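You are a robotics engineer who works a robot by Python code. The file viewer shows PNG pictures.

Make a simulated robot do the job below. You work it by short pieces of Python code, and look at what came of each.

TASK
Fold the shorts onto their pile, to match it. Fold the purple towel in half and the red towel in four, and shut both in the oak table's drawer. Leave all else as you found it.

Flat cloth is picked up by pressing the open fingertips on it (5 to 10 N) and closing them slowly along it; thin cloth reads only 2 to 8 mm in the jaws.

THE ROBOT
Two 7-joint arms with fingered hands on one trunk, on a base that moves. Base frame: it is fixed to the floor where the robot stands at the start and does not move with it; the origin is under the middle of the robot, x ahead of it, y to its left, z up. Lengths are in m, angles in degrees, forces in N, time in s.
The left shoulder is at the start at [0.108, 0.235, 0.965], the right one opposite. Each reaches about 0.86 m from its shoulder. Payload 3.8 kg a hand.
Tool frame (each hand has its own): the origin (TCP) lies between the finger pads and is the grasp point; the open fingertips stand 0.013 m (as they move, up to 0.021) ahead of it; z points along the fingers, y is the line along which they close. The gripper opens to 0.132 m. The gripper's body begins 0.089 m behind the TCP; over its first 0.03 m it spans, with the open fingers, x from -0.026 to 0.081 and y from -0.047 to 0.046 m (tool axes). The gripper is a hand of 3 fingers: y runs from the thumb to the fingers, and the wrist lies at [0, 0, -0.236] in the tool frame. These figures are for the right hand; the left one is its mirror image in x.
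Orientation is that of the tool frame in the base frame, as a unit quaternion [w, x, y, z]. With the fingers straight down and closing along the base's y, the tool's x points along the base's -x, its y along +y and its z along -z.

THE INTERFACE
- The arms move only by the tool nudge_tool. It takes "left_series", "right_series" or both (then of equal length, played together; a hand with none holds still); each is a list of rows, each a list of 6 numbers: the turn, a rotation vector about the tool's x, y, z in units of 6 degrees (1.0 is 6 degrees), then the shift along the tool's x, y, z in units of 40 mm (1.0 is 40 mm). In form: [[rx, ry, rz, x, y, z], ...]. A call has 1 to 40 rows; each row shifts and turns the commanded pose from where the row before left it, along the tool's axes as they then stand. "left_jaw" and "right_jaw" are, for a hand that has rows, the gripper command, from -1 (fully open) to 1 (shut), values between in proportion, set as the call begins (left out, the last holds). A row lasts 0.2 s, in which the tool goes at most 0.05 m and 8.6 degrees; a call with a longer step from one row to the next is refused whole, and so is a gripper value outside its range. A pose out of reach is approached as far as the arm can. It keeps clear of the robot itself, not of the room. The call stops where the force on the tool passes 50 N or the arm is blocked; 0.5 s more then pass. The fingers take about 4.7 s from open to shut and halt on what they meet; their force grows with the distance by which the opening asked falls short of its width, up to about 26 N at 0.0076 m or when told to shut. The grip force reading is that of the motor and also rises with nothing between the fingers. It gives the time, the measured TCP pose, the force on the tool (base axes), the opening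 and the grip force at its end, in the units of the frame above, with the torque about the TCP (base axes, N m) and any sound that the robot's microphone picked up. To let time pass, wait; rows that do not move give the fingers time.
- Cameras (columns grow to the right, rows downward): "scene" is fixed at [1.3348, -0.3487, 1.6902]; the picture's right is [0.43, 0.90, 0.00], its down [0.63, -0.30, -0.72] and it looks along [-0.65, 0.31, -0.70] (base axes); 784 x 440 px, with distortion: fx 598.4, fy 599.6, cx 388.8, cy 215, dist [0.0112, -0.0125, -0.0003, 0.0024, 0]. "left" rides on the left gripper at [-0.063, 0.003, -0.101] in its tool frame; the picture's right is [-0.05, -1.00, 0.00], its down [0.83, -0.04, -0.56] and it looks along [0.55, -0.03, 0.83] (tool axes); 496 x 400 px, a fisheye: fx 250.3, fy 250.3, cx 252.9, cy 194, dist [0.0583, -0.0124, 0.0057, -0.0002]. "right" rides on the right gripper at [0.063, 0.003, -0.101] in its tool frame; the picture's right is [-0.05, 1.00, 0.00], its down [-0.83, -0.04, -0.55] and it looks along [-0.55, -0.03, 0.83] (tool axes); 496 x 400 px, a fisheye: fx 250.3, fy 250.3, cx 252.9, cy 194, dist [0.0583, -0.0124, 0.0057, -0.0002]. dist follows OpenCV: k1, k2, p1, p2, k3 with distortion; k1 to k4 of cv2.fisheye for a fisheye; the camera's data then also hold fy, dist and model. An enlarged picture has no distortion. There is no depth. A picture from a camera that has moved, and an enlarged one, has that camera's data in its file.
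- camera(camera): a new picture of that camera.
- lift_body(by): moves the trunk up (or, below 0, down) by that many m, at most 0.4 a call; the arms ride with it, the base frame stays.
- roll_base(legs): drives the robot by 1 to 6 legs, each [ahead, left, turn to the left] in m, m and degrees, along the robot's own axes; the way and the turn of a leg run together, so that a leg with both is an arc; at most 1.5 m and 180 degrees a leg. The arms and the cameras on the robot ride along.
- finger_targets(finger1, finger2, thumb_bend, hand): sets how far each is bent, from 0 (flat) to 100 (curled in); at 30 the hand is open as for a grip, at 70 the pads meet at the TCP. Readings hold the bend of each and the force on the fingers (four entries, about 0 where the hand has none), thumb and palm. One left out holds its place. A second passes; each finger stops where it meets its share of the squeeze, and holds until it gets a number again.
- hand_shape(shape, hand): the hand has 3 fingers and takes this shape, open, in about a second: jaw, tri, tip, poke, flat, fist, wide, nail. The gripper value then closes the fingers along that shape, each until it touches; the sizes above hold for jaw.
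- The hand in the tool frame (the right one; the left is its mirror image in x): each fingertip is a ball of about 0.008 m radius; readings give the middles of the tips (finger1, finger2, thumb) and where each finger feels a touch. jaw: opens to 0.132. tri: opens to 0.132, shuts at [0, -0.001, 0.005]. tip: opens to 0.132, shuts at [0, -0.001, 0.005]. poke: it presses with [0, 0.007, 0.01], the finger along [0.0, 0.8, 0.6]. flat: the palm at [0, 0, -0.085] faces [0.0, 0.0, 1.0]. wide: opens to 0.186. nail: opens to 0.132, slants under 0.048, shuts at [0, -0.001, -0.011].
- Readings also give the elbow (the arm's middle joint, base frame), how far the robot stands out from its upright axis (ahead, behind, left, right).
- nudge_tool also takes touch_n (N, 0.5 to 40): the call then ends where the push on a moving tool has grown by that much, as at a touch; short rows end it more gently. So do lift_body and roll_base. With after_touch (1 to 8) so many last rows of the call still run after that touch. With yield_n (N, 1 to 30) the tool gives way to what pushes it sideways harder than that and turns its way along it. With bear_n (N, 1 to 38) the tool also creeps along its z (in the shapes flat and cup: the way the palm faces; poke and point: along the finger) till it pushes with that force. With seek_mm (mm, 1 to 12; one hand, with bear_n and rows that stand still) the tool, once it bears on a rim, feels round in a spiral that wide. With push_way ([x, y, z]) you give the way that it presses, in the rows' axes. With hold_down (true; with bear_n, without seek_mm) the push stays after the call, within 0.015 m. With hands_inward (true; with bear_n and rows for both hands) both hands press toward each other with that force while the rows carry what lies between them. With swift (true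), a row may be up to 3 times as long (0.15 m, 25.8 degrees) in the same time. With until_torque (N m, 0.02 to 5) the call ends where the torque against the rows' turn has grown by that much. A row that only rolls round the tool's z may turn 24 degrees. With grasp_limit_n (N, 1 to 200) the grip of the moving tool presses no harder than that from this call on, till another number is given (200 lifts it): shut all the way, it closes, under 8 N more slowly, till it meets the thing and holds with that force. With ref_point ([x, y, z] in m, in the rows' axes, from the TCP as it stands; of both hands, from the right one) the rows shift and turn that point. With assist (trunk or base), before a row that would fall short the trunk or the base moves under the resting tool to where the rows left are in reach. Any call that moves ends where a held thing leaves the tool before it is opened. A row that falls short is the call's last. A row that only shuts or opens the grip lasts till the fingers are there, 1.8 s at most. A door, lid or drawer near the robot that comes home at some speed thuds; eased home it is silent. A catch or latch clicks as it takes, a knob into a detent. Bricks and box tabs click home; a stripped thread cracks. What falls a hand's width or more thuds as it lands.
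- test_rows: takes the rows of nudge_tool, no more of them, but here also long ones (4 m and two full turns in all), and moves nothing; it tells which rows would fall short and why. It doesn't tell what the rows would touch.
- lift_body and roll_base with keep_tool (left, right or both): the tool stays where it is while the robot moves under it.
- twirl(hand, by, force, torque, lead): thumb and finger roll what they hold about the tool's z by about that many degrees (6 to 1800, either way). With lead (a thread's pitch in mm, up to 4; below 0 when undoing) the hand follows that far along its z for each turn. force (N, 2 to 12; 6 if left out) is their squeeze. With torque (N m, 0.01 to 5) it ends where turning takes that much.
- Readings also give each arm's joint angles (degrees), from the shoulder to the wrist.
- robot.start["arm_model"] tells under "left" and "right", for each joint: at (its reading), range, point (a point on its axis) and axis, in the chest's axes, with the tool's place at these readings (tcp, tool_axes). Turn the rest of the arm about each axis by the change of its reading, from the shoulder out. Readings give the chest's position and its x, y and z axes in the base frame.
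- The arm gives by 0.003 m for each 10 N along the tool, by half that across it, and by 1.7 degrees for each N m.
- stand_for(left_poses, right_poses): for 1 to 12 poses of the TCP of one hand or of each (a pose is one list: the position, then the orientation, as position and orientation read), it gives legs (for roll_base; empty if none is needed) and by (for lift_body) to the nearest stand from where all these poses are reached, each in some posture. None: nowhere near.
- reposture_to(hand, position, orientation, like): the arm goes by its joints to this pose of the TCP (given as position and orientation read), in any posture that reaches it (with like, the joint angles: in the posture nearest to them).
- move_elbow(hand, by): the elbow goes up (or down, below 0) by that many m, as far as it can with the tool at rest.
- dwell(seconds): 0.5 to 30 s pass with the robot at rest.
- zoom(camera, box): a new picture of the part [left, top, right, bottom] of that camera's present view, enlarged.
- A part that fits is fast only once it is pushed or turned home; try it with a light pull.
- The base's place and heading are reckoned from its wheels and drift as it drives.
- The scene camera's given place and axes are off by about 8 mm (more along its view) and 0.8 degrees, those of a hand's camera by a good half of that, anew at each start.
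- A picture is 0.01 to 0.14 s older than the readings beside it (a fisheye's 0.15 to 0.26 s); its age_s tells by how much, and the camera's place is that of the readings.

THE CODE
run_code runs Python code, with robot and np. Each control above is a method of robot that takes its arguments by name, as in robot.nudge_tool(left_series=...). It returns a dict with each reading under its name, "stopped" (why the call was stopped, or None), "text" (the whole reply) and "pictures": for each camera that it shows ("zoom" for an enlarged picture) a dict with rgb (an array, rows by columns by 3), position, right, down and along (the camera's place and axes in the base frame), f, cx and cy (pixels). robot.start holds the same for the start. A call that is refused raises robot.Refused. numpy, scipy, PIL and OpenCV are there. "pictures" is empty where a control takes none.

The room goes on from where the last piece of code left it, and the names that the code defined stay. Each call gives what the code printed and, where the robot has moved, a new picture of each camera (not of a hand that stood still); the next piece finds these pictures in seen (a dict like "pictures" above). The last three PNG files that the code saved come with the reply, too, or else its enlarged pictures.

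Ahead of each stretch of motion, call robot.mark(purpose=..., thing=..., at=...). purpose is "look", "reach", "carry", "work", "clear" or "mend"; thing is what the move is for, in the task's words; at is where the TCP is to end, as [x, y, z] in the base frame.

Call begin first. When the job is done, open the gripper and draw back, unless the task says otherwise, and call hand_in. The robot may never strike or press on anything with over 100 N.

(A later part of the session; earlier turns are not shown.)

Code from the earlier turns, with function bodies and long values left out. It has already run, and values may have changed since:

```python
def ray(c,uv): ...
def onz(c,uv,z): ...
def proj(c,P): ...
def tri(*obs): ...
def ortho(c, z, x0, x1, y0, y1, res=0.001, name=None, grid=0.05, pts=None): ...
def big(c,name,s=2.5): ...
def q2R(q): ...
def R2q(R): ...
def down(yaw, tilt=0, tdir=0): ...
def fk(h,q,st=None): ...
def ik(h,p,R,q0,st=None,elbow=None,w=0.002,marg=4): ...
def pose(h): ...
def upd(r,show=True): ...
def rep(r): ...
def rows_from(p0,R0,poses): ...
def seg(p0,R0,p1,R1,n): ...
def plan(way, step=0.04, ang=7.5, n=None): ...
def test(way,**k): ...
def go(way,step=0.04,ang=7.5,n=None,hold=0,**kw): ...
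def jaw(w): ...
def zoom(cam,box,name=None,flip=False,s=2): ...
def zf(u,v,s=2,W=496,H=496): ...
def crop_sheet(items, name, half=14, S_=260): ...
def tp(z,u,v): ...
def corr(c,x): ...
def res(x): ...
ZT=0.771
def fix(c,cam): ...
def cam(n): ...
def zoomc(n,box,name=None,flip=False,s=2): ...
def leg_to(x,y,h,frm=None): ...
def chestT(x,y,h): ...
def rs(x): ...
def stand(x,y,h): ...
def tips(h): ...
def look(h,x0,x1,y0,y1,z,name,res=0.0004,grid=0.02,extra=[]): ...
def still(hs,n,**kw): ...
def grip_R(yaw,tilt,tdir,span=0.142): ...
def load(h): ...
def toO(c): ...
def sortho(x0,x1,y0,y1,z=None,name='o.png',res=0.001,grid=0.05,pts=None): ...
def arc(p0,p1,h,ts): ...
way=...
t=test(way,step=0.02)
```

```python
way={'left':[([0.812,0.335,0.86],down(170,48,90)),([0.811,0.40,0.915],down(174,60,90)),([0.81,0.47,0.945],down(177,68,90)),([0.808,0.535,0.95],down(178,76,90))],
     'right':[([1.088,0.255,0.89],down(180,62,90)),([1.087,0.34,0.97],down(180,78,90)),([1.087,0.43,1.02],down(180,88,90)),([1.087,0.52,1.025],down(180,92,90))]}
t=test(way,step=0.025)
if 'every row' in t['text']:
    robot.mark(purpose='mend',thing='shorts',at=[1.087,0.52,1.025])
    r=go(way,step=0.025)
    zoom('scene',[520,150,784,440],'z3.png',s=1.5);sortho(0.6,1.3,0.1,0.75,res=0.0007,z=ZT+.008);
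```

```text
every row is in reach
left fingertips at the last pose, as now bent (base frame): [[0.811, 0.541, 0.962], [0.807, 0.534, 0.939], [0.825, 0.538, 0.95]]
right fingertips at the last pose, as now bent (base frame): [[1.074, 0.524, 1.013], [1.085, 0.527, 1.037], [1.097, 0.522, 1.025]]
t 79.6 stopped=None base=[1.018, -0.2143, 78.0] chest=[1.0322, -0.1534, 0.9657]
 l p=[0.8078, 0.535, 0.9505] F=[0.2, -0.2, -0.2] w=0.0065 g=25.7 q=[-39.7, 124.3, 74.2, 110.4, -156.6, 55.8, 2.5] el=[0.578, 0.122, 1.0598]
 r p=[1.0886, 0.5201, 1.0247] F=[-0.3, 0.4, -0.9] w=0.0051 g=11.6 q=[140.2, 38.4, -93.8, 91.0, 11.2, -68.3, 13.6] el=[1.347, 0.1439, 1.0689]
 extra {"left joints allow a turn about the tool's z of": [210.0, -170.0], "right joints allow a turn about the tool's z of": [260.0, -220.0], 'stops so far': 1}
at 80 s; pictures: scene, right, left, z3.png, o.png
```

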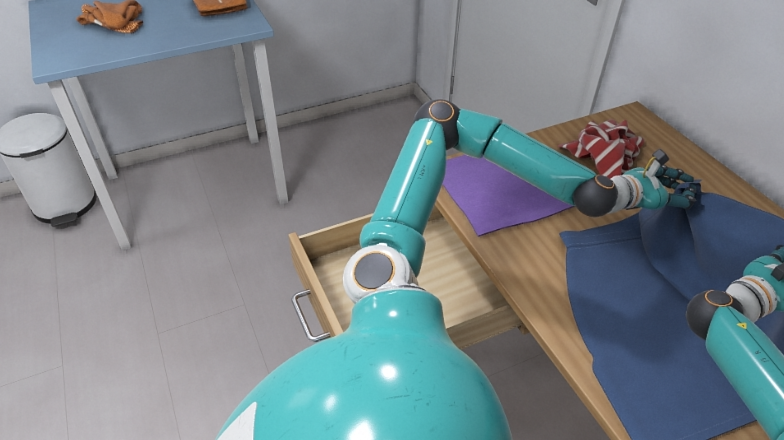

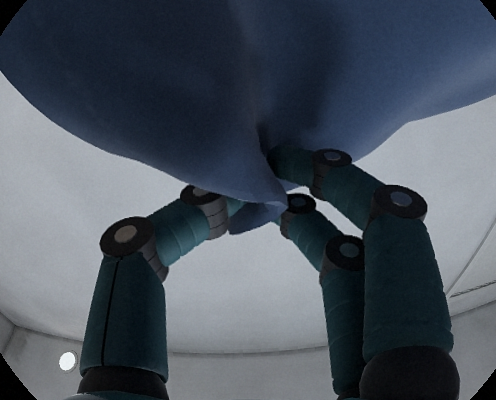

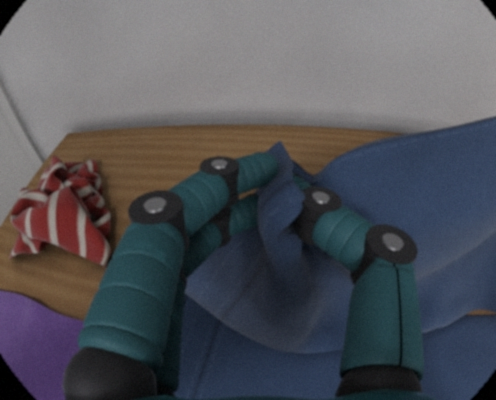

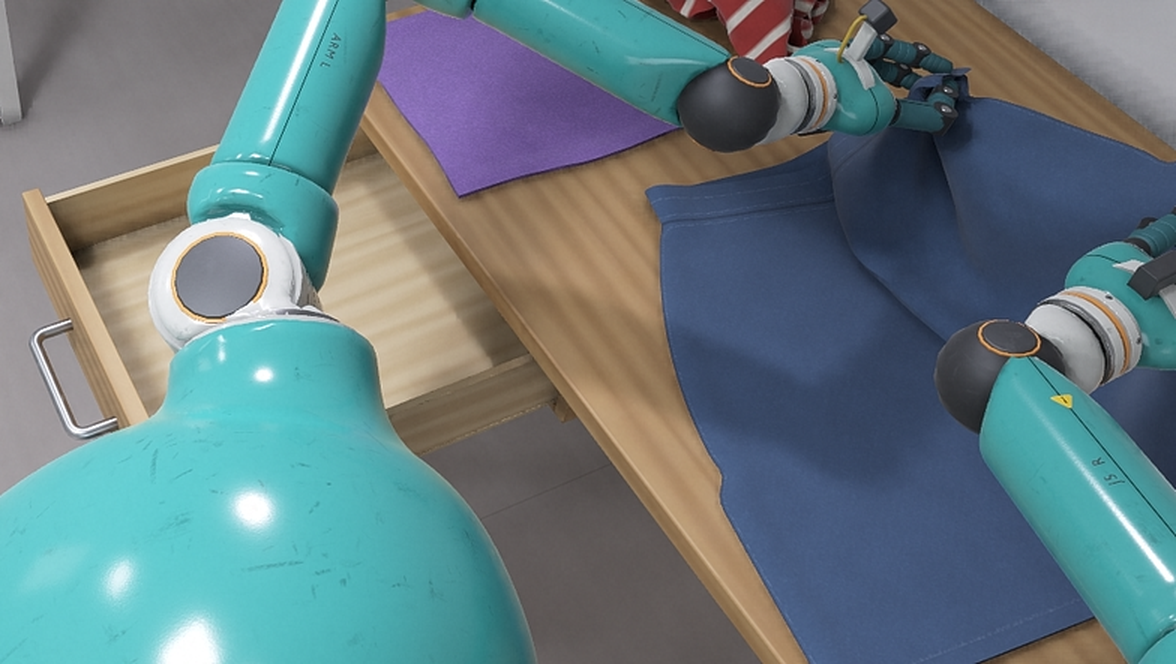

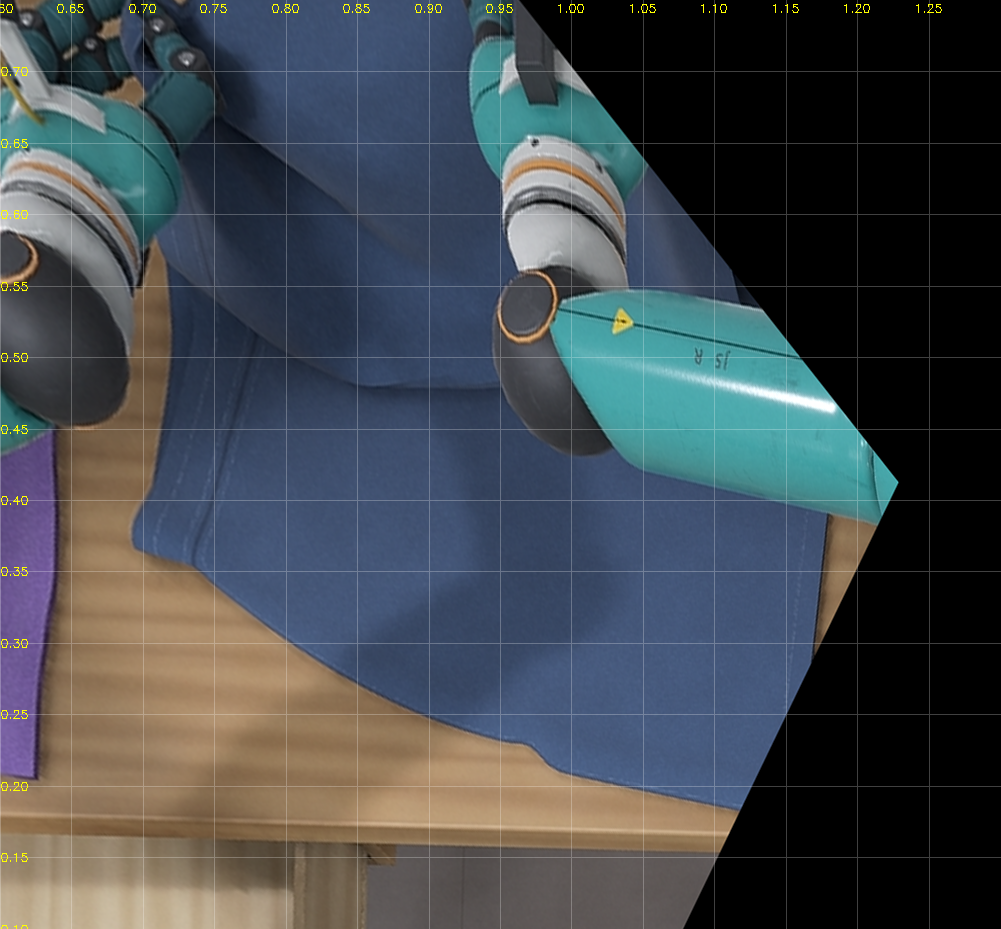

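```python
way={'left':[([0.808,0.53,0.92],down(178,78,90)),([0.808,0.475,0.88],down(177,78,90)),([0.808,0.43,0.852],down(176,74,90))],
     'right':[([1.089,0.51,0.985],down(180,92,90)),([1.088,0.415,0.93],down(180,88,90)),([1.088,0.325,0.882],down(180,80,90))]}
t=test(way,step=0.02)
if 'every row' in t['text']:
    robot.mark(purpose='work',thing='shorts',at=[1.088,0.325,0.882])
    r=go(way,step=0.02)
    zoom('scene',[520,180,784,440],'z3.png',s=1.5);sortho(0.6,1.3,0.1,0.65,res=0.0007,z=ZT+.008);
```

```text
left hand would fall short: row 4, 6, 7, 8, 10 (row 4: joint 5 at its end (1 is at the shoulder); short by 0.01 m and 0.0 degrees; another posture of the arm reaches the last pose; with assist the robot looks for a place from which the rows are in reach)
left fingertips at the last pose, as now bent (base frame): [[0.812, 0.436, 0.863], [0.807, 0.428, 0.841], [0.824, 0.432, 0.851]]
right fingertips at the last pose, as now bent (base frame): [[1.073, 0.326, 0.87], [1.083, 0.334, 0.893], [1.095, 0.327, 0.882]]
at 83 s; pictures: scene
```

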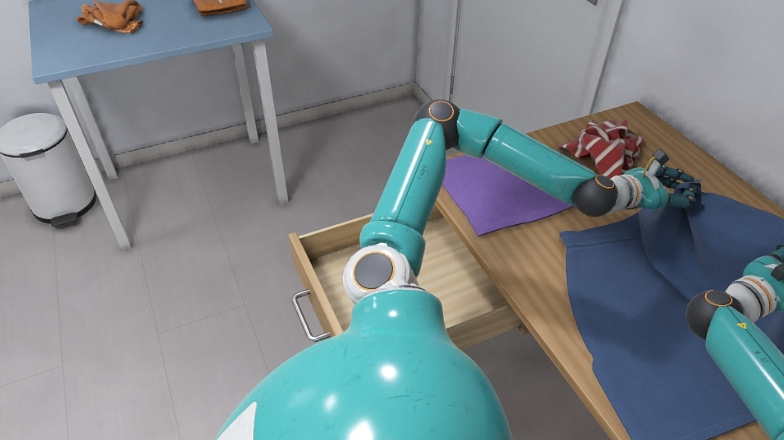

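```python
for tl in((73,70,66),(70,66,62),(68,63,58)):
    way['left']=[([0.808,0.53,0.92],down(178,tl[0],90)),([0.808,0.475,0.88],down(177,tl[1],90)),([0.808,0.43,0.852],down(176,tl[2],90))]
    t=test(way,step=0.02)
    if 'every row' in t['text']: break
if 'every row' in t['text']:
    robot.mark(purpose='work',thing='shorts',at=[1.088,0.325,0.882])
    r=go(way,step=0.02)
    zoom('scene',[520,180,784,440],'z3.png',s=1.5);sortho(0.6,1.3,0.1,0.65,res=0.0007,z=ZT+.008);
```

```text
every row is in reach
left fingertips at the last pose, as now bent (base frame): [[0.812, 0.437, 0.862], [0.807, 0.427, 0.841], [0.824, 0.432, 0.851]]
right fingertips at the last pose, as now bent (base frame): [[1.073, 0.326, 0.87], [1.083, 0.334, 0.893], [1.095, 0.327, 0.882]]
t 86.8 stopped=None base=[1.018, -0.2143, 78.0] chest=[1.0322, -0.1533, 0.9654]
 l p=[0.8082, 0.4298, 0.8527] F=[0.0, 0.2, -0.1] w=0.0065 g=26.6 q=[-42.5, 117.9, 68.8, 131.3, -157.4, 66.0, 8.0] el=[0.5511, 0.0981, 1.048]
 r p=[1.087, 0.3247, 0.882] F=[-0.1, 0.5, -0.3] w=0.0051 g=11.5 q=[132.5, 39.1, -96.0, 131.3, 13.3, -103.1, 23.7] el=[1.3621, 0.1512, 1.0259]
 extra {"left joints allow a turn about the tool's z of": [180.0, -160.0], "right joints allow a turn about the tool's z of": [250.0, -230.0], 'stops so far': 1}
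at 87 s; pictures: scene, right, left, z3.png, o.png
```

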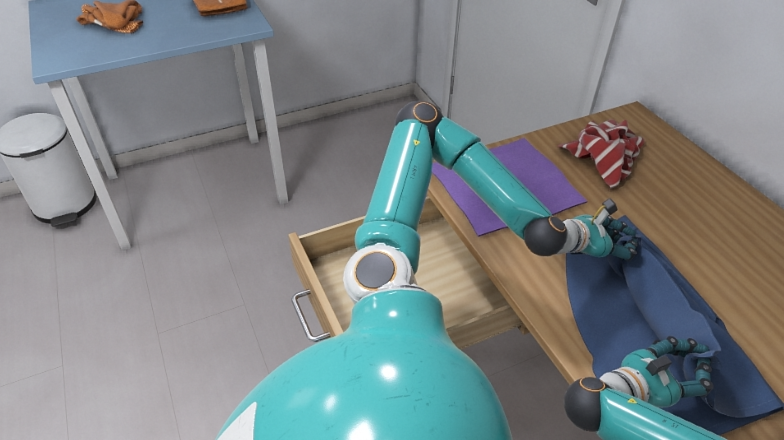

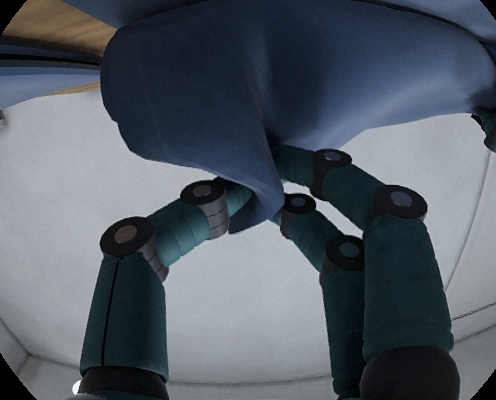

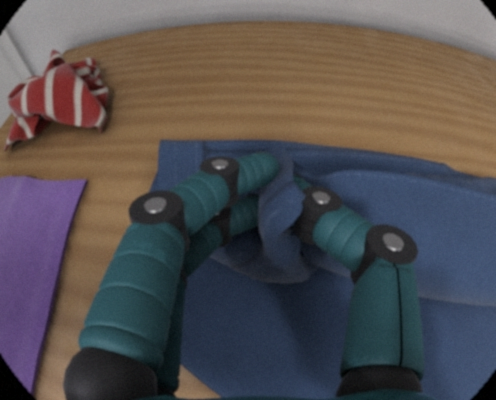

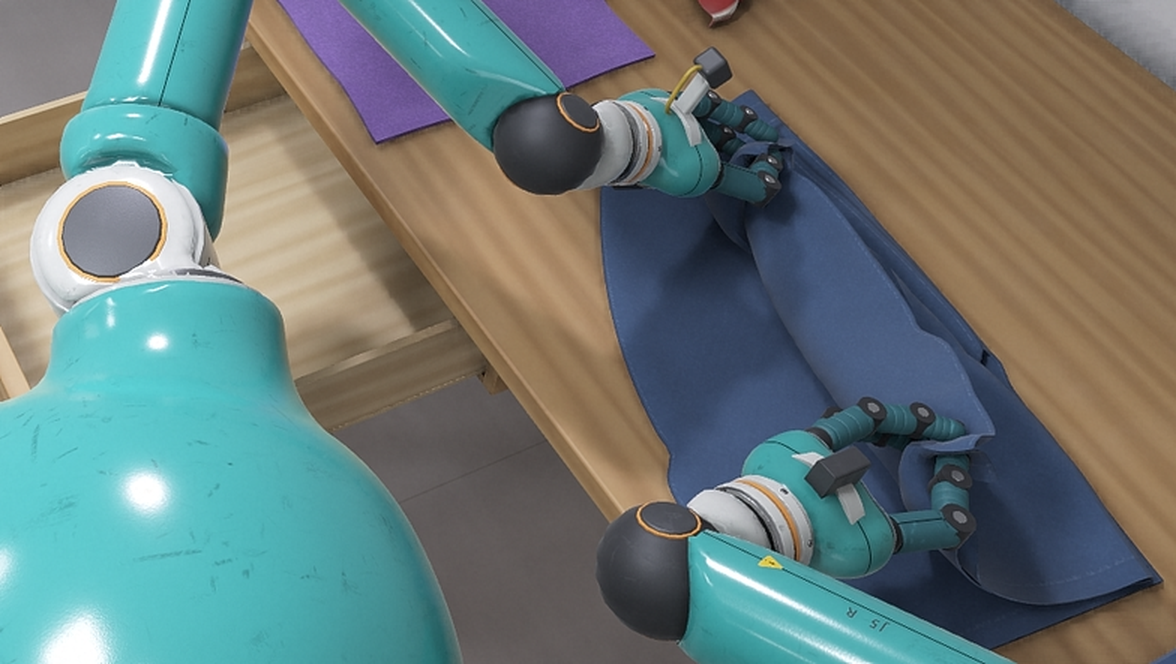

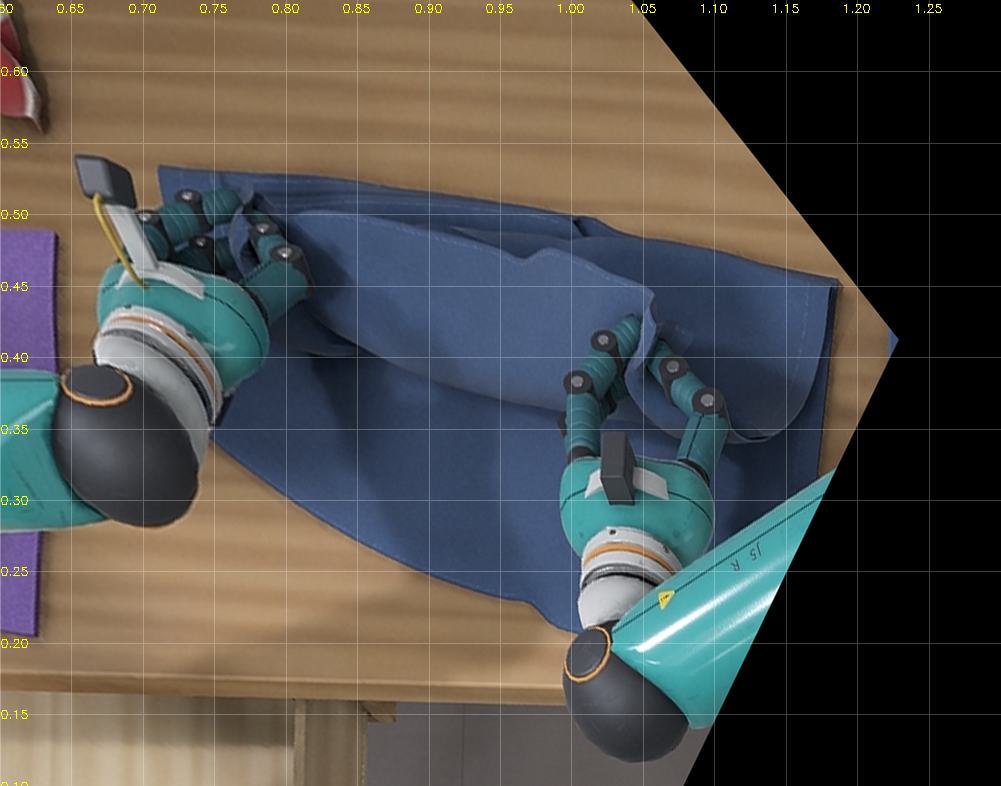

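```python
way={'left':[([0.806,0.405,0.845],down(176,64,90)),([0.795,0.375,0.852],down(176,58,90))],
     'right':[([1.087,0.305,0.876],down(180,80,90)),([1.087,0.30,0.875],down(180,80,90))]}
t=test(way,n=[4,6])
if 'every row' in t['text']:
    robot.mark(purpose='work',thing='shorts',at=[0.795,0.375,0.852])
    r=go({h:way[h][:1] for h in way},n=3)
    r=go({h:way[h][1:] for h in way},n=8,left_jaw=jaw(0.085))
    zoom('scene',[520,180,784,440],'z3.png',s=1.5);sortho(0.6,1.3,0.1,0.65,res=0.0007,z=ZT+.008);
```

```text
every row is in reach
left fingertips at the last pose, as now bent (base frame): [[0.799, 0.384, 0.86], [0.794, 0.37, 0.841], [0.811, 0.377, 0.849]]
right fingertips at the last pose, as now bent (base frame): [[1.073, 0.301, 0.863], [1.083, 0.31, 0.886], [1.095, 0.303, 0.875]]
t 88.2 stopped=None base=[1.018, -0.2143, 78.0] chest=[1.0321, -0.1535, 0.9667]
 l p=[0.8063, 0.4044, 0.8444] F=[0.2, -0.1, -0.1] w=0.0065 g=26.5 q=[-42.6, 116.2, 67.9, 135.9, -157.4, 68.3, 8.5] el=[0.545, 0.089, 1.0479]
 r p=[1.0871, 0.3058, 0.876] F=[-0.1, 0.6, -0.6] w=0.0051 g=11.6 q=[132.2, 37.6, -97.0, 134.0, 13.3, -107.1, 25.1] el=[1.3549, 0.1532, 1.0239]
 extra {"left joints allow a turn about the tool's z of": [180.0, -160.0], "right joints allow a turn about the tool's z of": [250.0, -240.0], 'stops so far': 1}
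t 90.3 stopped=None base=[1.018, -0.2144, 78.0] chest=[1.032, -0.1536, 0.9667]
 l p=[0.795, 0.3748, 0.8531] F=[0.5, 0.3, 0.2] w=0.0842 g=0.0 q=[-38.2, 110.2, 71.0, 139.5, -143.3, 68.5, -0.9] el=[0.527, 0.062, 1.047]
 r p=[1.0873, 0.3001, 0.8755] F=[-0.2, 0.4, -0.4] w=0.0051 g=11.5 q=[131.8, 37.3, -97.0, 135.0, 12.7, -108.4, 25.6] el=[1.354, 0.154, 1.0221]
 extra {"left joints allow a turn about the tool's z of": [170.0, -170.0], "right joints allow a turn about the tool's z of": [250.0, -240.0], 'stops so far': 1}
at 90 s; pictures: scene, right, left, z3.png, o.png
```

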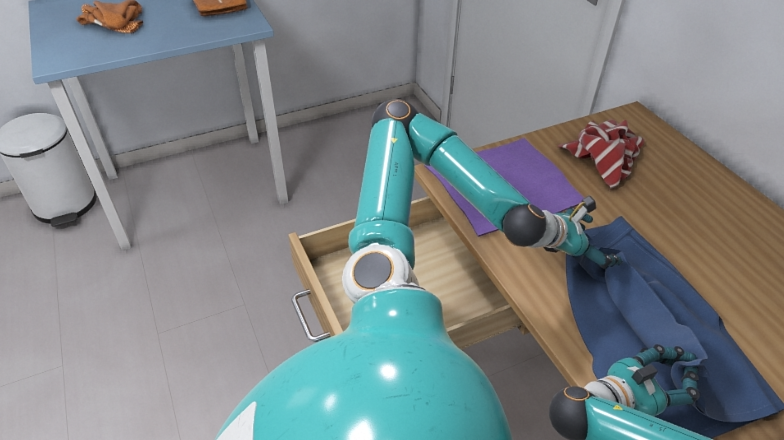

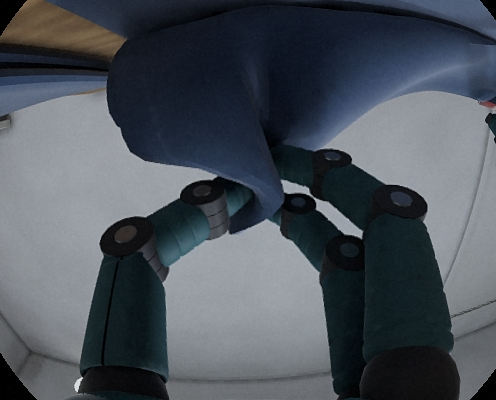

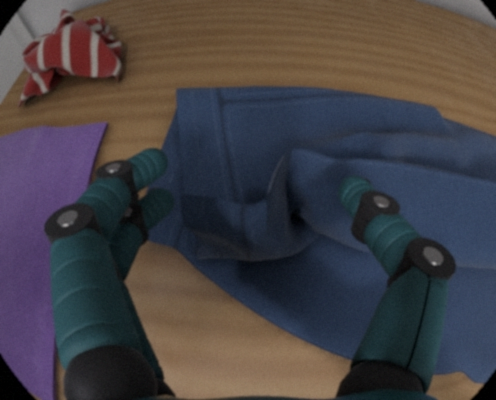

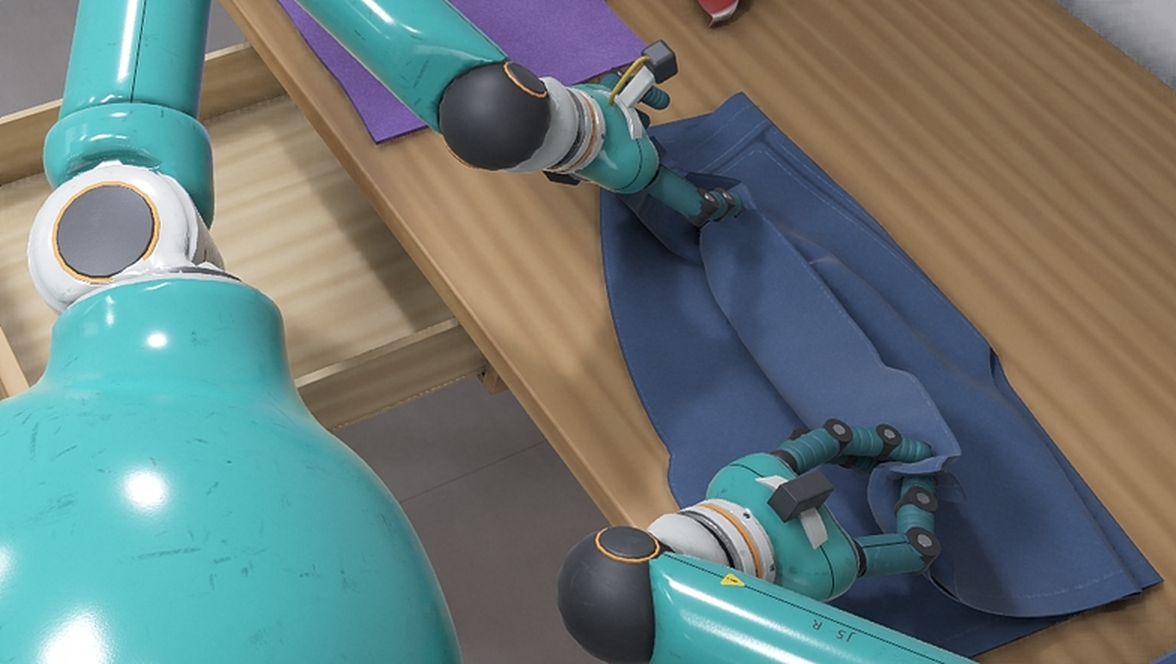

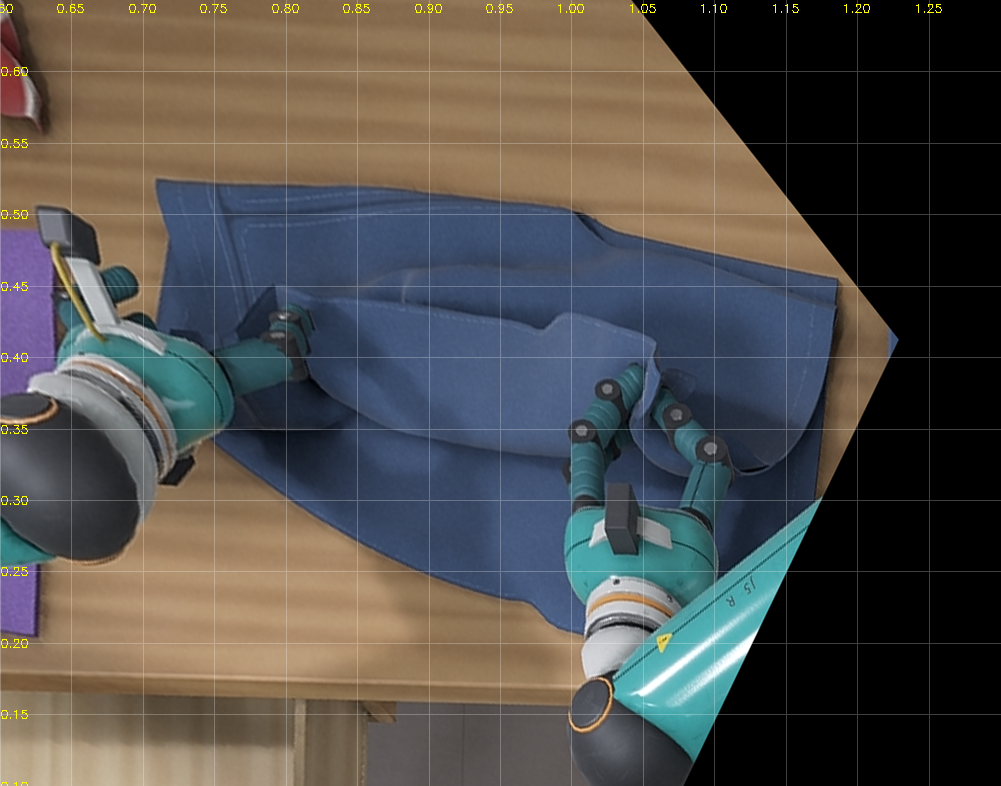

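```python
sc=toO(cam('scene')); L=cam('left')
zs_=toO(zoomc('scene',[520,180,784,440]))
print(tri((zs_,(741/1.5,184/1.5)),(L,(295,149))))
zl=zoomc('left',[230,80,496,330],'z1.png')
for z in(0.8,0.82,0.84,0.86): 
    p=onz(zs_,[(800/1.5,255/1.5),(885/1.5,367/1.5)],z); print(z,p.round(3).tolist(),(proj(zl,p)*2).round(0).tolist())
```

```text
(array([0.8173, 0.416 , 0.8176]), [0.0011, 0.0011])
0.8 [[0.884, 0.42, 0.8], [0.989, 0.401, 0.8]] [[371.0, 352.0], [754.0, 402.0]]
0.82 [[0.894, 0.403, 0.82], [0.997, 0.384, 0.82]] [[457.0, 368.0], [-20000.0, -20000.0]]
0.84 [[0.904, 0.385, 0.84], [1.005, 0.367, 0.84]] [[575.0, 390.0], [-20000.0, -20000.0]]
0.86 [[0.915, 0.368, 0.86], [1.013, 0.349, 0.86]] [[748.0, 423.0], [-20000.0, -20000.0]]
at 90 s; pictures: z1.png
```

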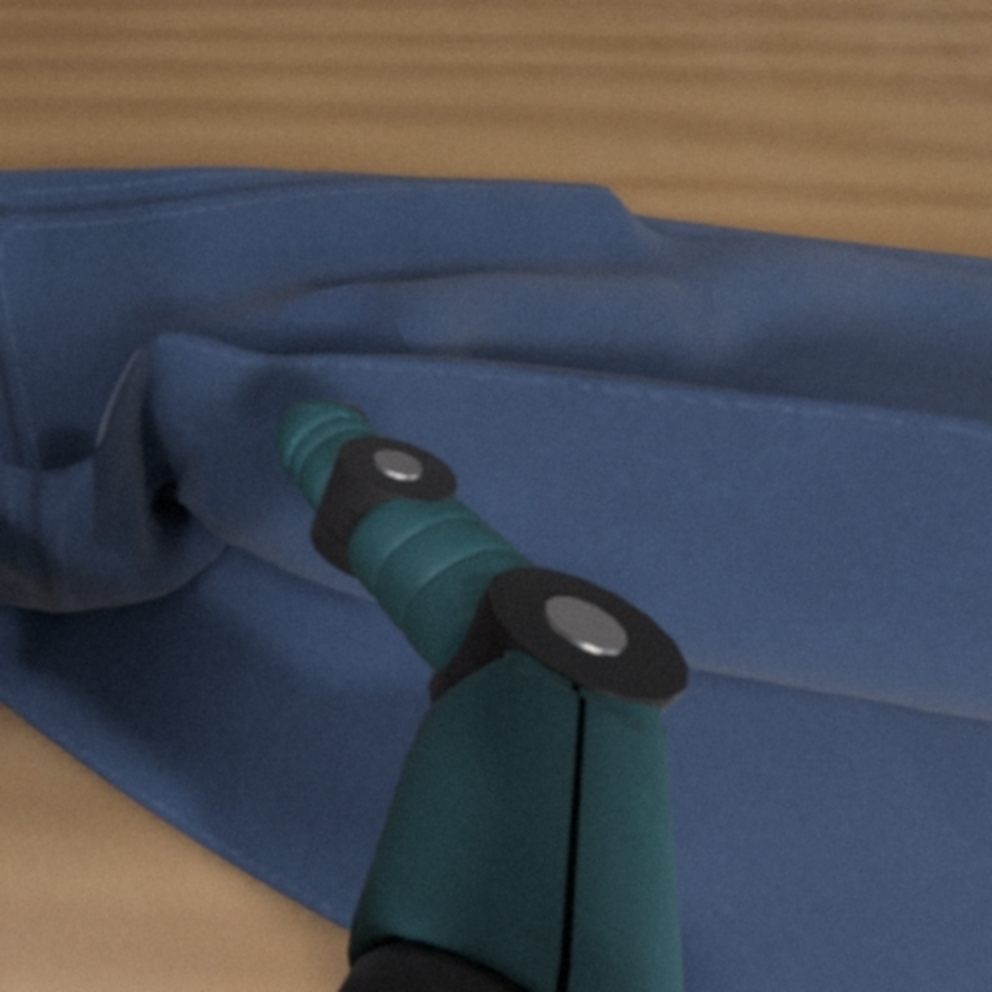

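```python
w1={'left':[([0.82,0.415,0.885],down(176,35,90)),([0.868,0.45,0.86],down(174,8,90)),([0.872,0.45,0.803],down(172,0,90)),([0.872,0.385,0.803],down(170,0,90))]}
t=test(w1,step=0.025)
if 'every row' in t['text']:
    robot.mark(purpose='work',thing='shorts',at=[0.872,0.27,0.803])
    r=go(w1,step=0.025)
    w2={'left':[([0.872,0.345,0.803],down(170,0,90)),([0.87,0.265,0.803],down(168,0,90))],
        'right':[([1.087,0.285,0.876],down(180,76,90)),([1.10,0.235,0.915],down(180,50,90))]}
    t=test(w2,n=[4,7])
    if 'every row' in t['text'] and not r['stopped']:
        r=go(w2,n=[4,7],right_jaw=jaw(0.07))
    zoom('scene',[520,180,784,440],'z3.png',s=1.5);sortho(0.6,1.3,0.1,0.65,res=0.0007,z=ZT+.008);
```

```text
every row is in reach
left fingertips at the last pose, as now bent (base frame): [[0.824, 0.407, 0.798], [0.82, 0.383, 0.798], [0.923, 0.377, 0.799]]
t 96.0 stopped=None base=[1.018, -0.2143, 78.0] chest=[1.0321, -0.1533, 0.9652]
 l p=[0.8716, 0.3852, 0.8029] F=[0.0, 0.0, 0.2] w=0.0842 g=0.0 q=[104.6, 74.6, -51.9, 97.4, -87.7, 102.3, -40.4] el=[0.6361, 0.2122, 0.974]
 r p=[1.087, 0.2996, 0.8752] F=[-0.4, 0.6, -0.1] w=0.0051 g=11.8 q=[132.0, 37.3, -96.8, 135.1, 13.0, -108.5, 25.5] el=[1.3541, 0.1541, 1.021]
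 extra {"left joints allow a turn about the tool's z of": [130.0, -210.0], 'stops so far': 1}
every row is in reach
left fingertips at the last pose, as now bent (base frame): [[0.823, 0.288, 0.798], [0.819, 0.264, 0.798], [0.921, 0.255, 0.799]]
right fingertips at the last pose, as now bent (base frame): [[1.086, 0.23, 0.903], [1.096, 0.248, 0.919], [1.108, 0.237, 0.913]]
t 98.6 stopped=None base=[1.018, -0.2144, 78.0] chest=[1.0321, -0.1532, 0.9648]
 l p=[0.8695, 0.2655, 0.803] F=[-0.1, -0.1, 0.0] w=0.0842 g=0.0 q=[100.4, 85.6, -48.1, 125.0, -79.0, 98.3, -24.3] el=[0.5889, 0.1741, 0.9908]
 r p=[1.1, 0.2354, 0.9153] F=[0.1, 0.5, 0.2] w=0.0697 g=0.2 q=[140.9, 46.8, -72.9, 136.9, 64.1, -100.3, 17.1] el=[1.3891, 0.1229, 1.089]
 extra {"left joints allow a turn about the tool's z of": [150.0, -190.0], "right joints allow a turn about the tool's z of": [160.0, -200.0], 'stops so far': 1}
at 99 s; pictures: scene, right, left, z3.png, o.png
```

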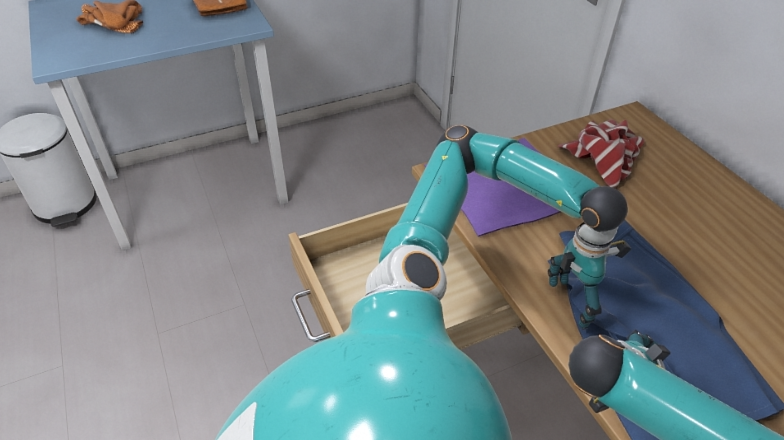

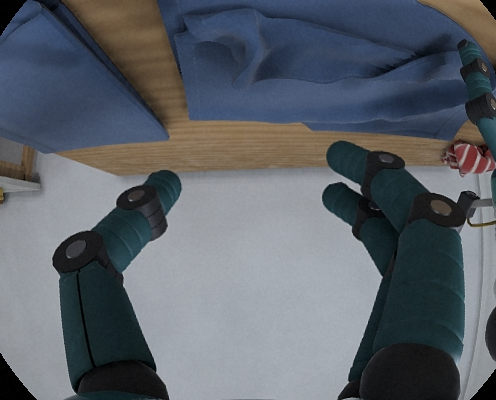

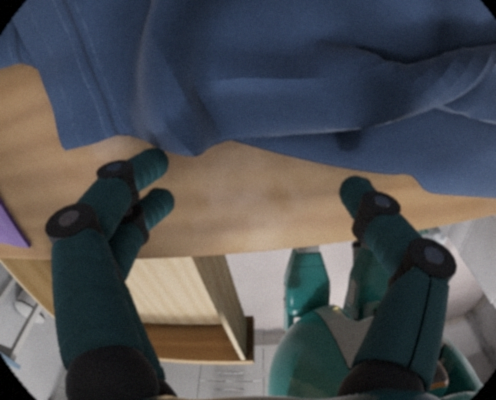

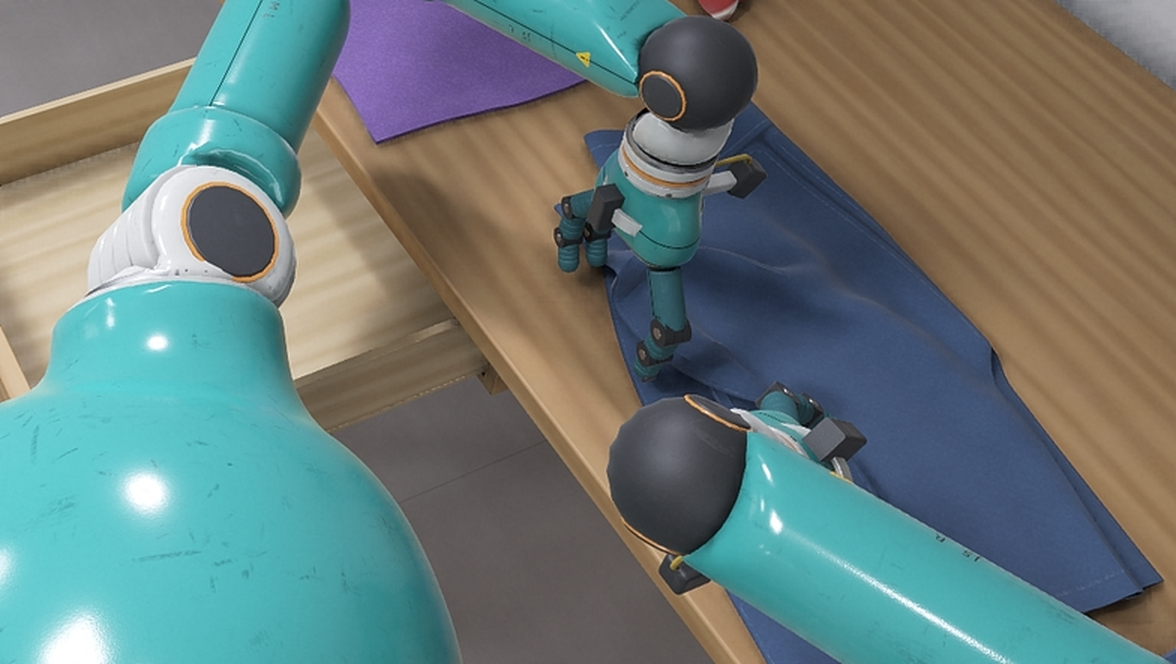

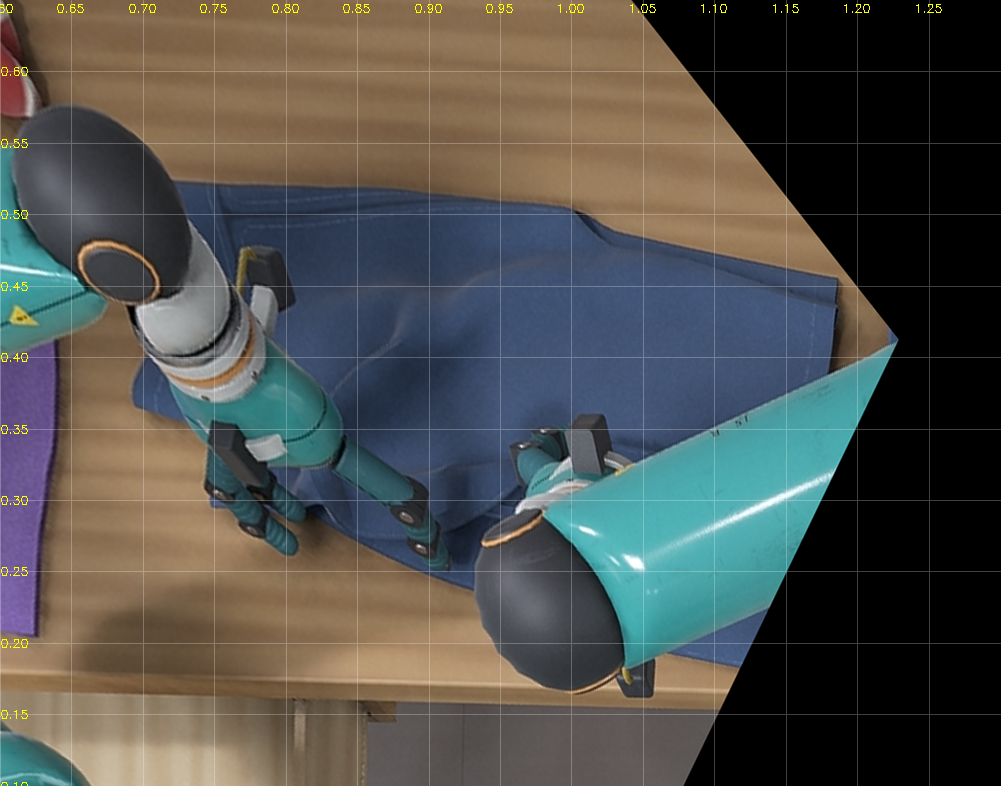

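```python
zoom('right',[140,0,496,170],'z1.png',True,2.4); zoom('left',[200,0,496,220],'z2.png',False,2.2)
look('right',0.7,1.3,0.15,0.6,ZT+.015,'o2.png',res=0.0006,grid=0.05);
```

```text
at 99 s; pictures: z1.png, z2.png, o2.png
```

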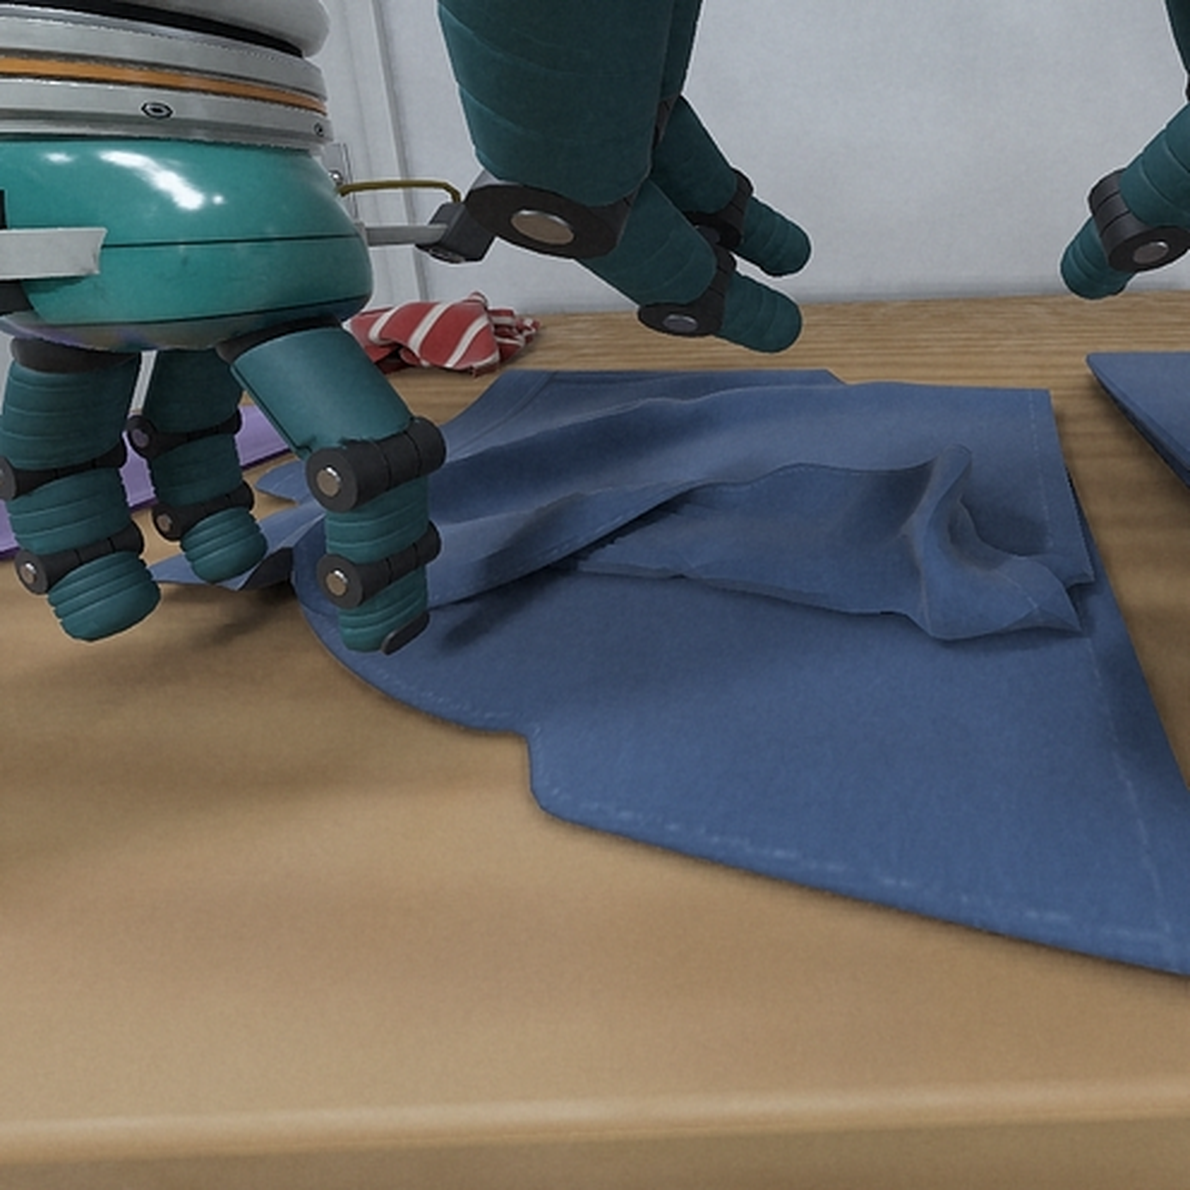

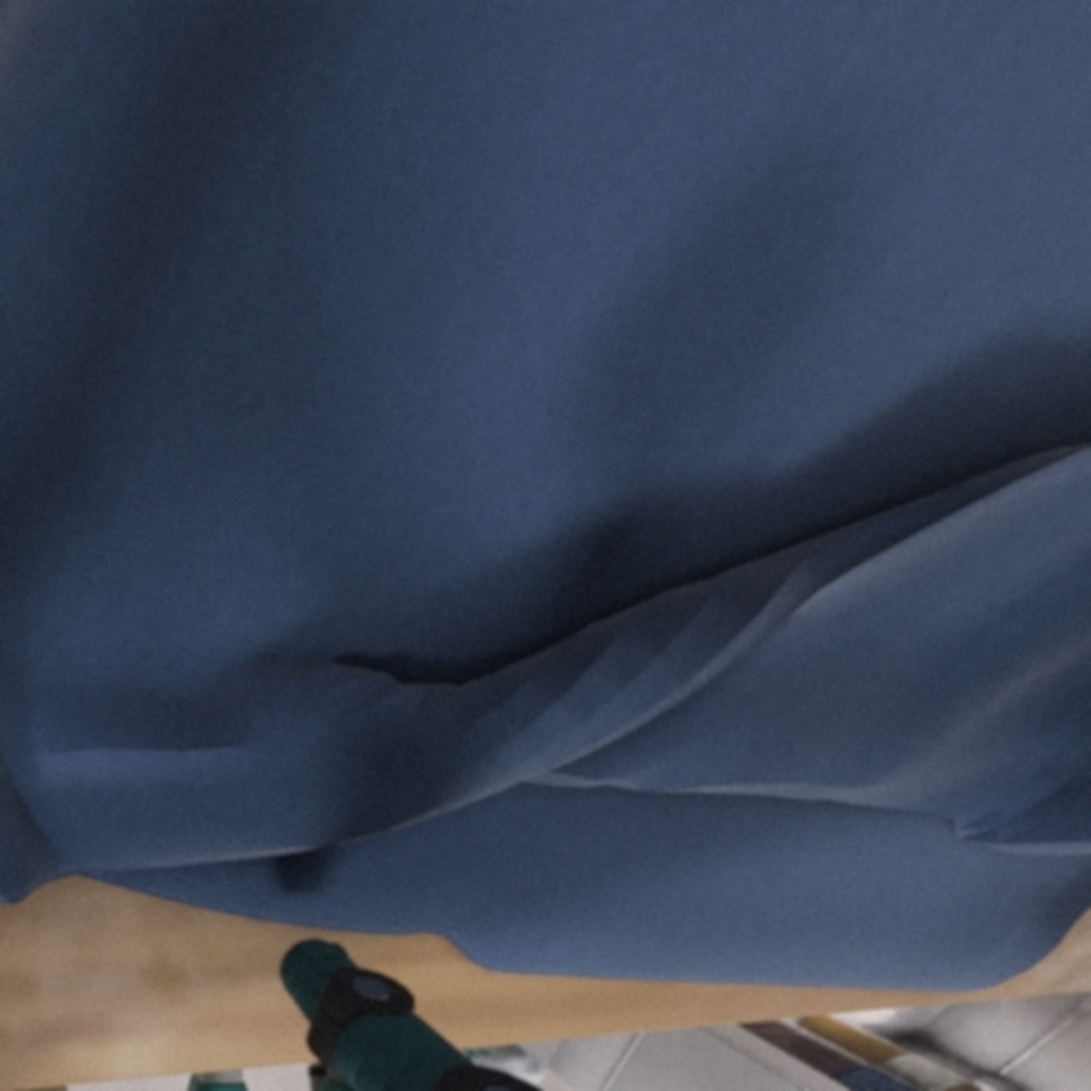

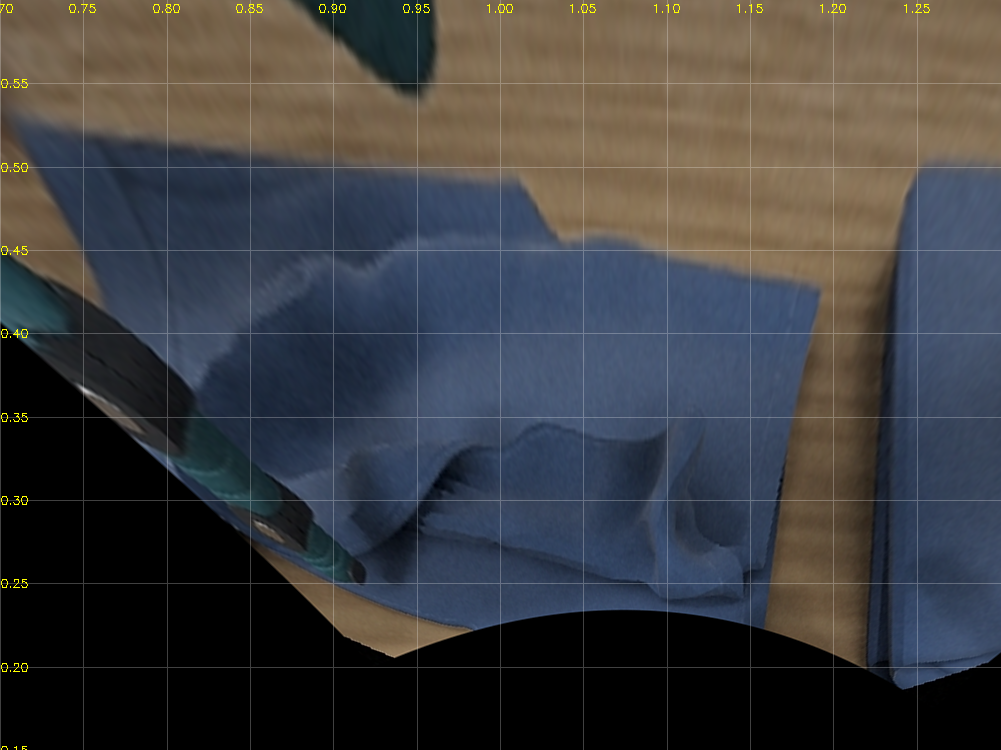

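```python
w1={'right':[([1.075,0.34,0.875],down(176,12,90)),([1.055,0.375,0.835],down(174,-15,90)),([1.055,0.37,0.80],down(174,-15,90)),([1.06,0.27,0.801],down(174,-10,90)),([1.065,0.175,0.80],down(174,0,90))],
    'left':[([0.85,0.27,0.86],down(170,5,90)),([0.81,0.31,0.89],down(172,15,90)),([0.79,0.33,0.90],down(174,20,90)),([0.79,0.33,0.90],down(174,20,90)),([0.79,0.33,0.90],down(174,20,90))]}
st=[0.035,0.02,0.012,0.02,0.02]
t=test(w1,step=st)
if 'every row' in t['text']:
    robot.mark(purpose='work',thing='shorts',at=[1.065,0.175,0.80])
    r=go(w1,step=st,right_jaw=jaw(0.075))
    zoom('scene',[520,180,784,440],'z3.png',s=1.5);sortho(0.6,1.3,0.1,0.65,res=0.0007,z=ZT+.008);
    look('left',0.6,1.3,0.1,0.6,ZT+.005,'o2.png',res=0.0007,grid=0.05);
```

```text
right hand would fall short: row 10 (row 10: the arm is stretched; short by 0.006 m and 3.0 degrees; another posture of the arm reaches the last pose; with assist the robot looks for a place from which the rows are in reach)
left fingertips at the last pose, as now bent (base frame): [[0.741, 0.348, 0.901], [0.74, 0.325, 0.893], [0.842, 0.326, 0.894]]
right fingertips at the last pose, as now bent (base frame): [[1.02, 0.167, 0.795], [1.023, 0.191, 0.795], [1.108, 0.169, 0.796]]
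at 99 s; pictures: scene
```

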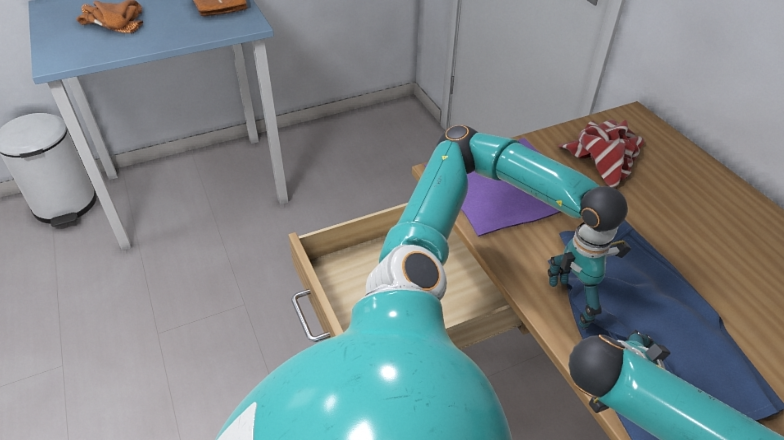

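```python
w1['right']=[([1.075,0.34,0.875],down(176,14,90)),([1.057,0.37,0.835],down(174,-6,90)),([1.057,0.366,0.799],down(174,-8,90)),([1.06,0.27,0.80],down(174,-8,90)),([1.065,0.175,0.799],down(174,0,90))]
t=test(w1,step=st)
if 'every row' in t['text']:
    robot.mark(purpose='work',thing='shorts',at=[1.065,0.175,0.80])
    r=go(w1,step=st,right_jaw=jaw(0.075))
    zoom('scene',[520,180,784,440],'z3.png',s=1.5);sortho(0.6,1.3,0.1,0.65,res=0.0007,z=ZT+.008);
    look('left',0.6,1.3,0.1,0.6,ZT+.005,'o2.png',res=0.0007,grid=0.05);
```

```text
every row is in reach
left fingertips at the last pose, as now bent (base frame): [[0.741, 0.348, 0.901], [0.74, 0.325, 0.893], [0.842, 0.326, 0.894]]
right fingertips at the last pose, as now bent (base frame): [[1.021, 0.167, 0.794], [1.023, 0.191, 0.794], [1.108, 0.169, 0.794]]
t 103.6 stopped=None base=[1.018, -0.2144, 78.0] chest=[1.0321, -0.1534, 0.9651]
 l p=[0.7907, 0.329, 0.9002] F=[-0.1, -0.2, 0.0] w=0.0842 g=0.2 q=[101.7, 102.3, -39.6, 123.0, -83.7, 94.8, -34.0] el=[0.543, 0.1042, 1.0411]
 r p=[1.0646, 0.1736, 0.7981] F=[-0.4, 0.1, 0.0] w=0.0745 g=0.1 q=[127.0, 38.1, -69.7, 113.0, 98.2, -94.2, 7.8] el=[1.363, 0.153, 1.0069]
 extra {"left joints allow a turn about the tool's z of": [130.0, -200.0], "right joints allow a turn about the tool's z of": [170.0, -180.0], 'stops so far': 1}
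at 104 s; pictures: scene, right, left, z3.png, o.png, o2.png
```

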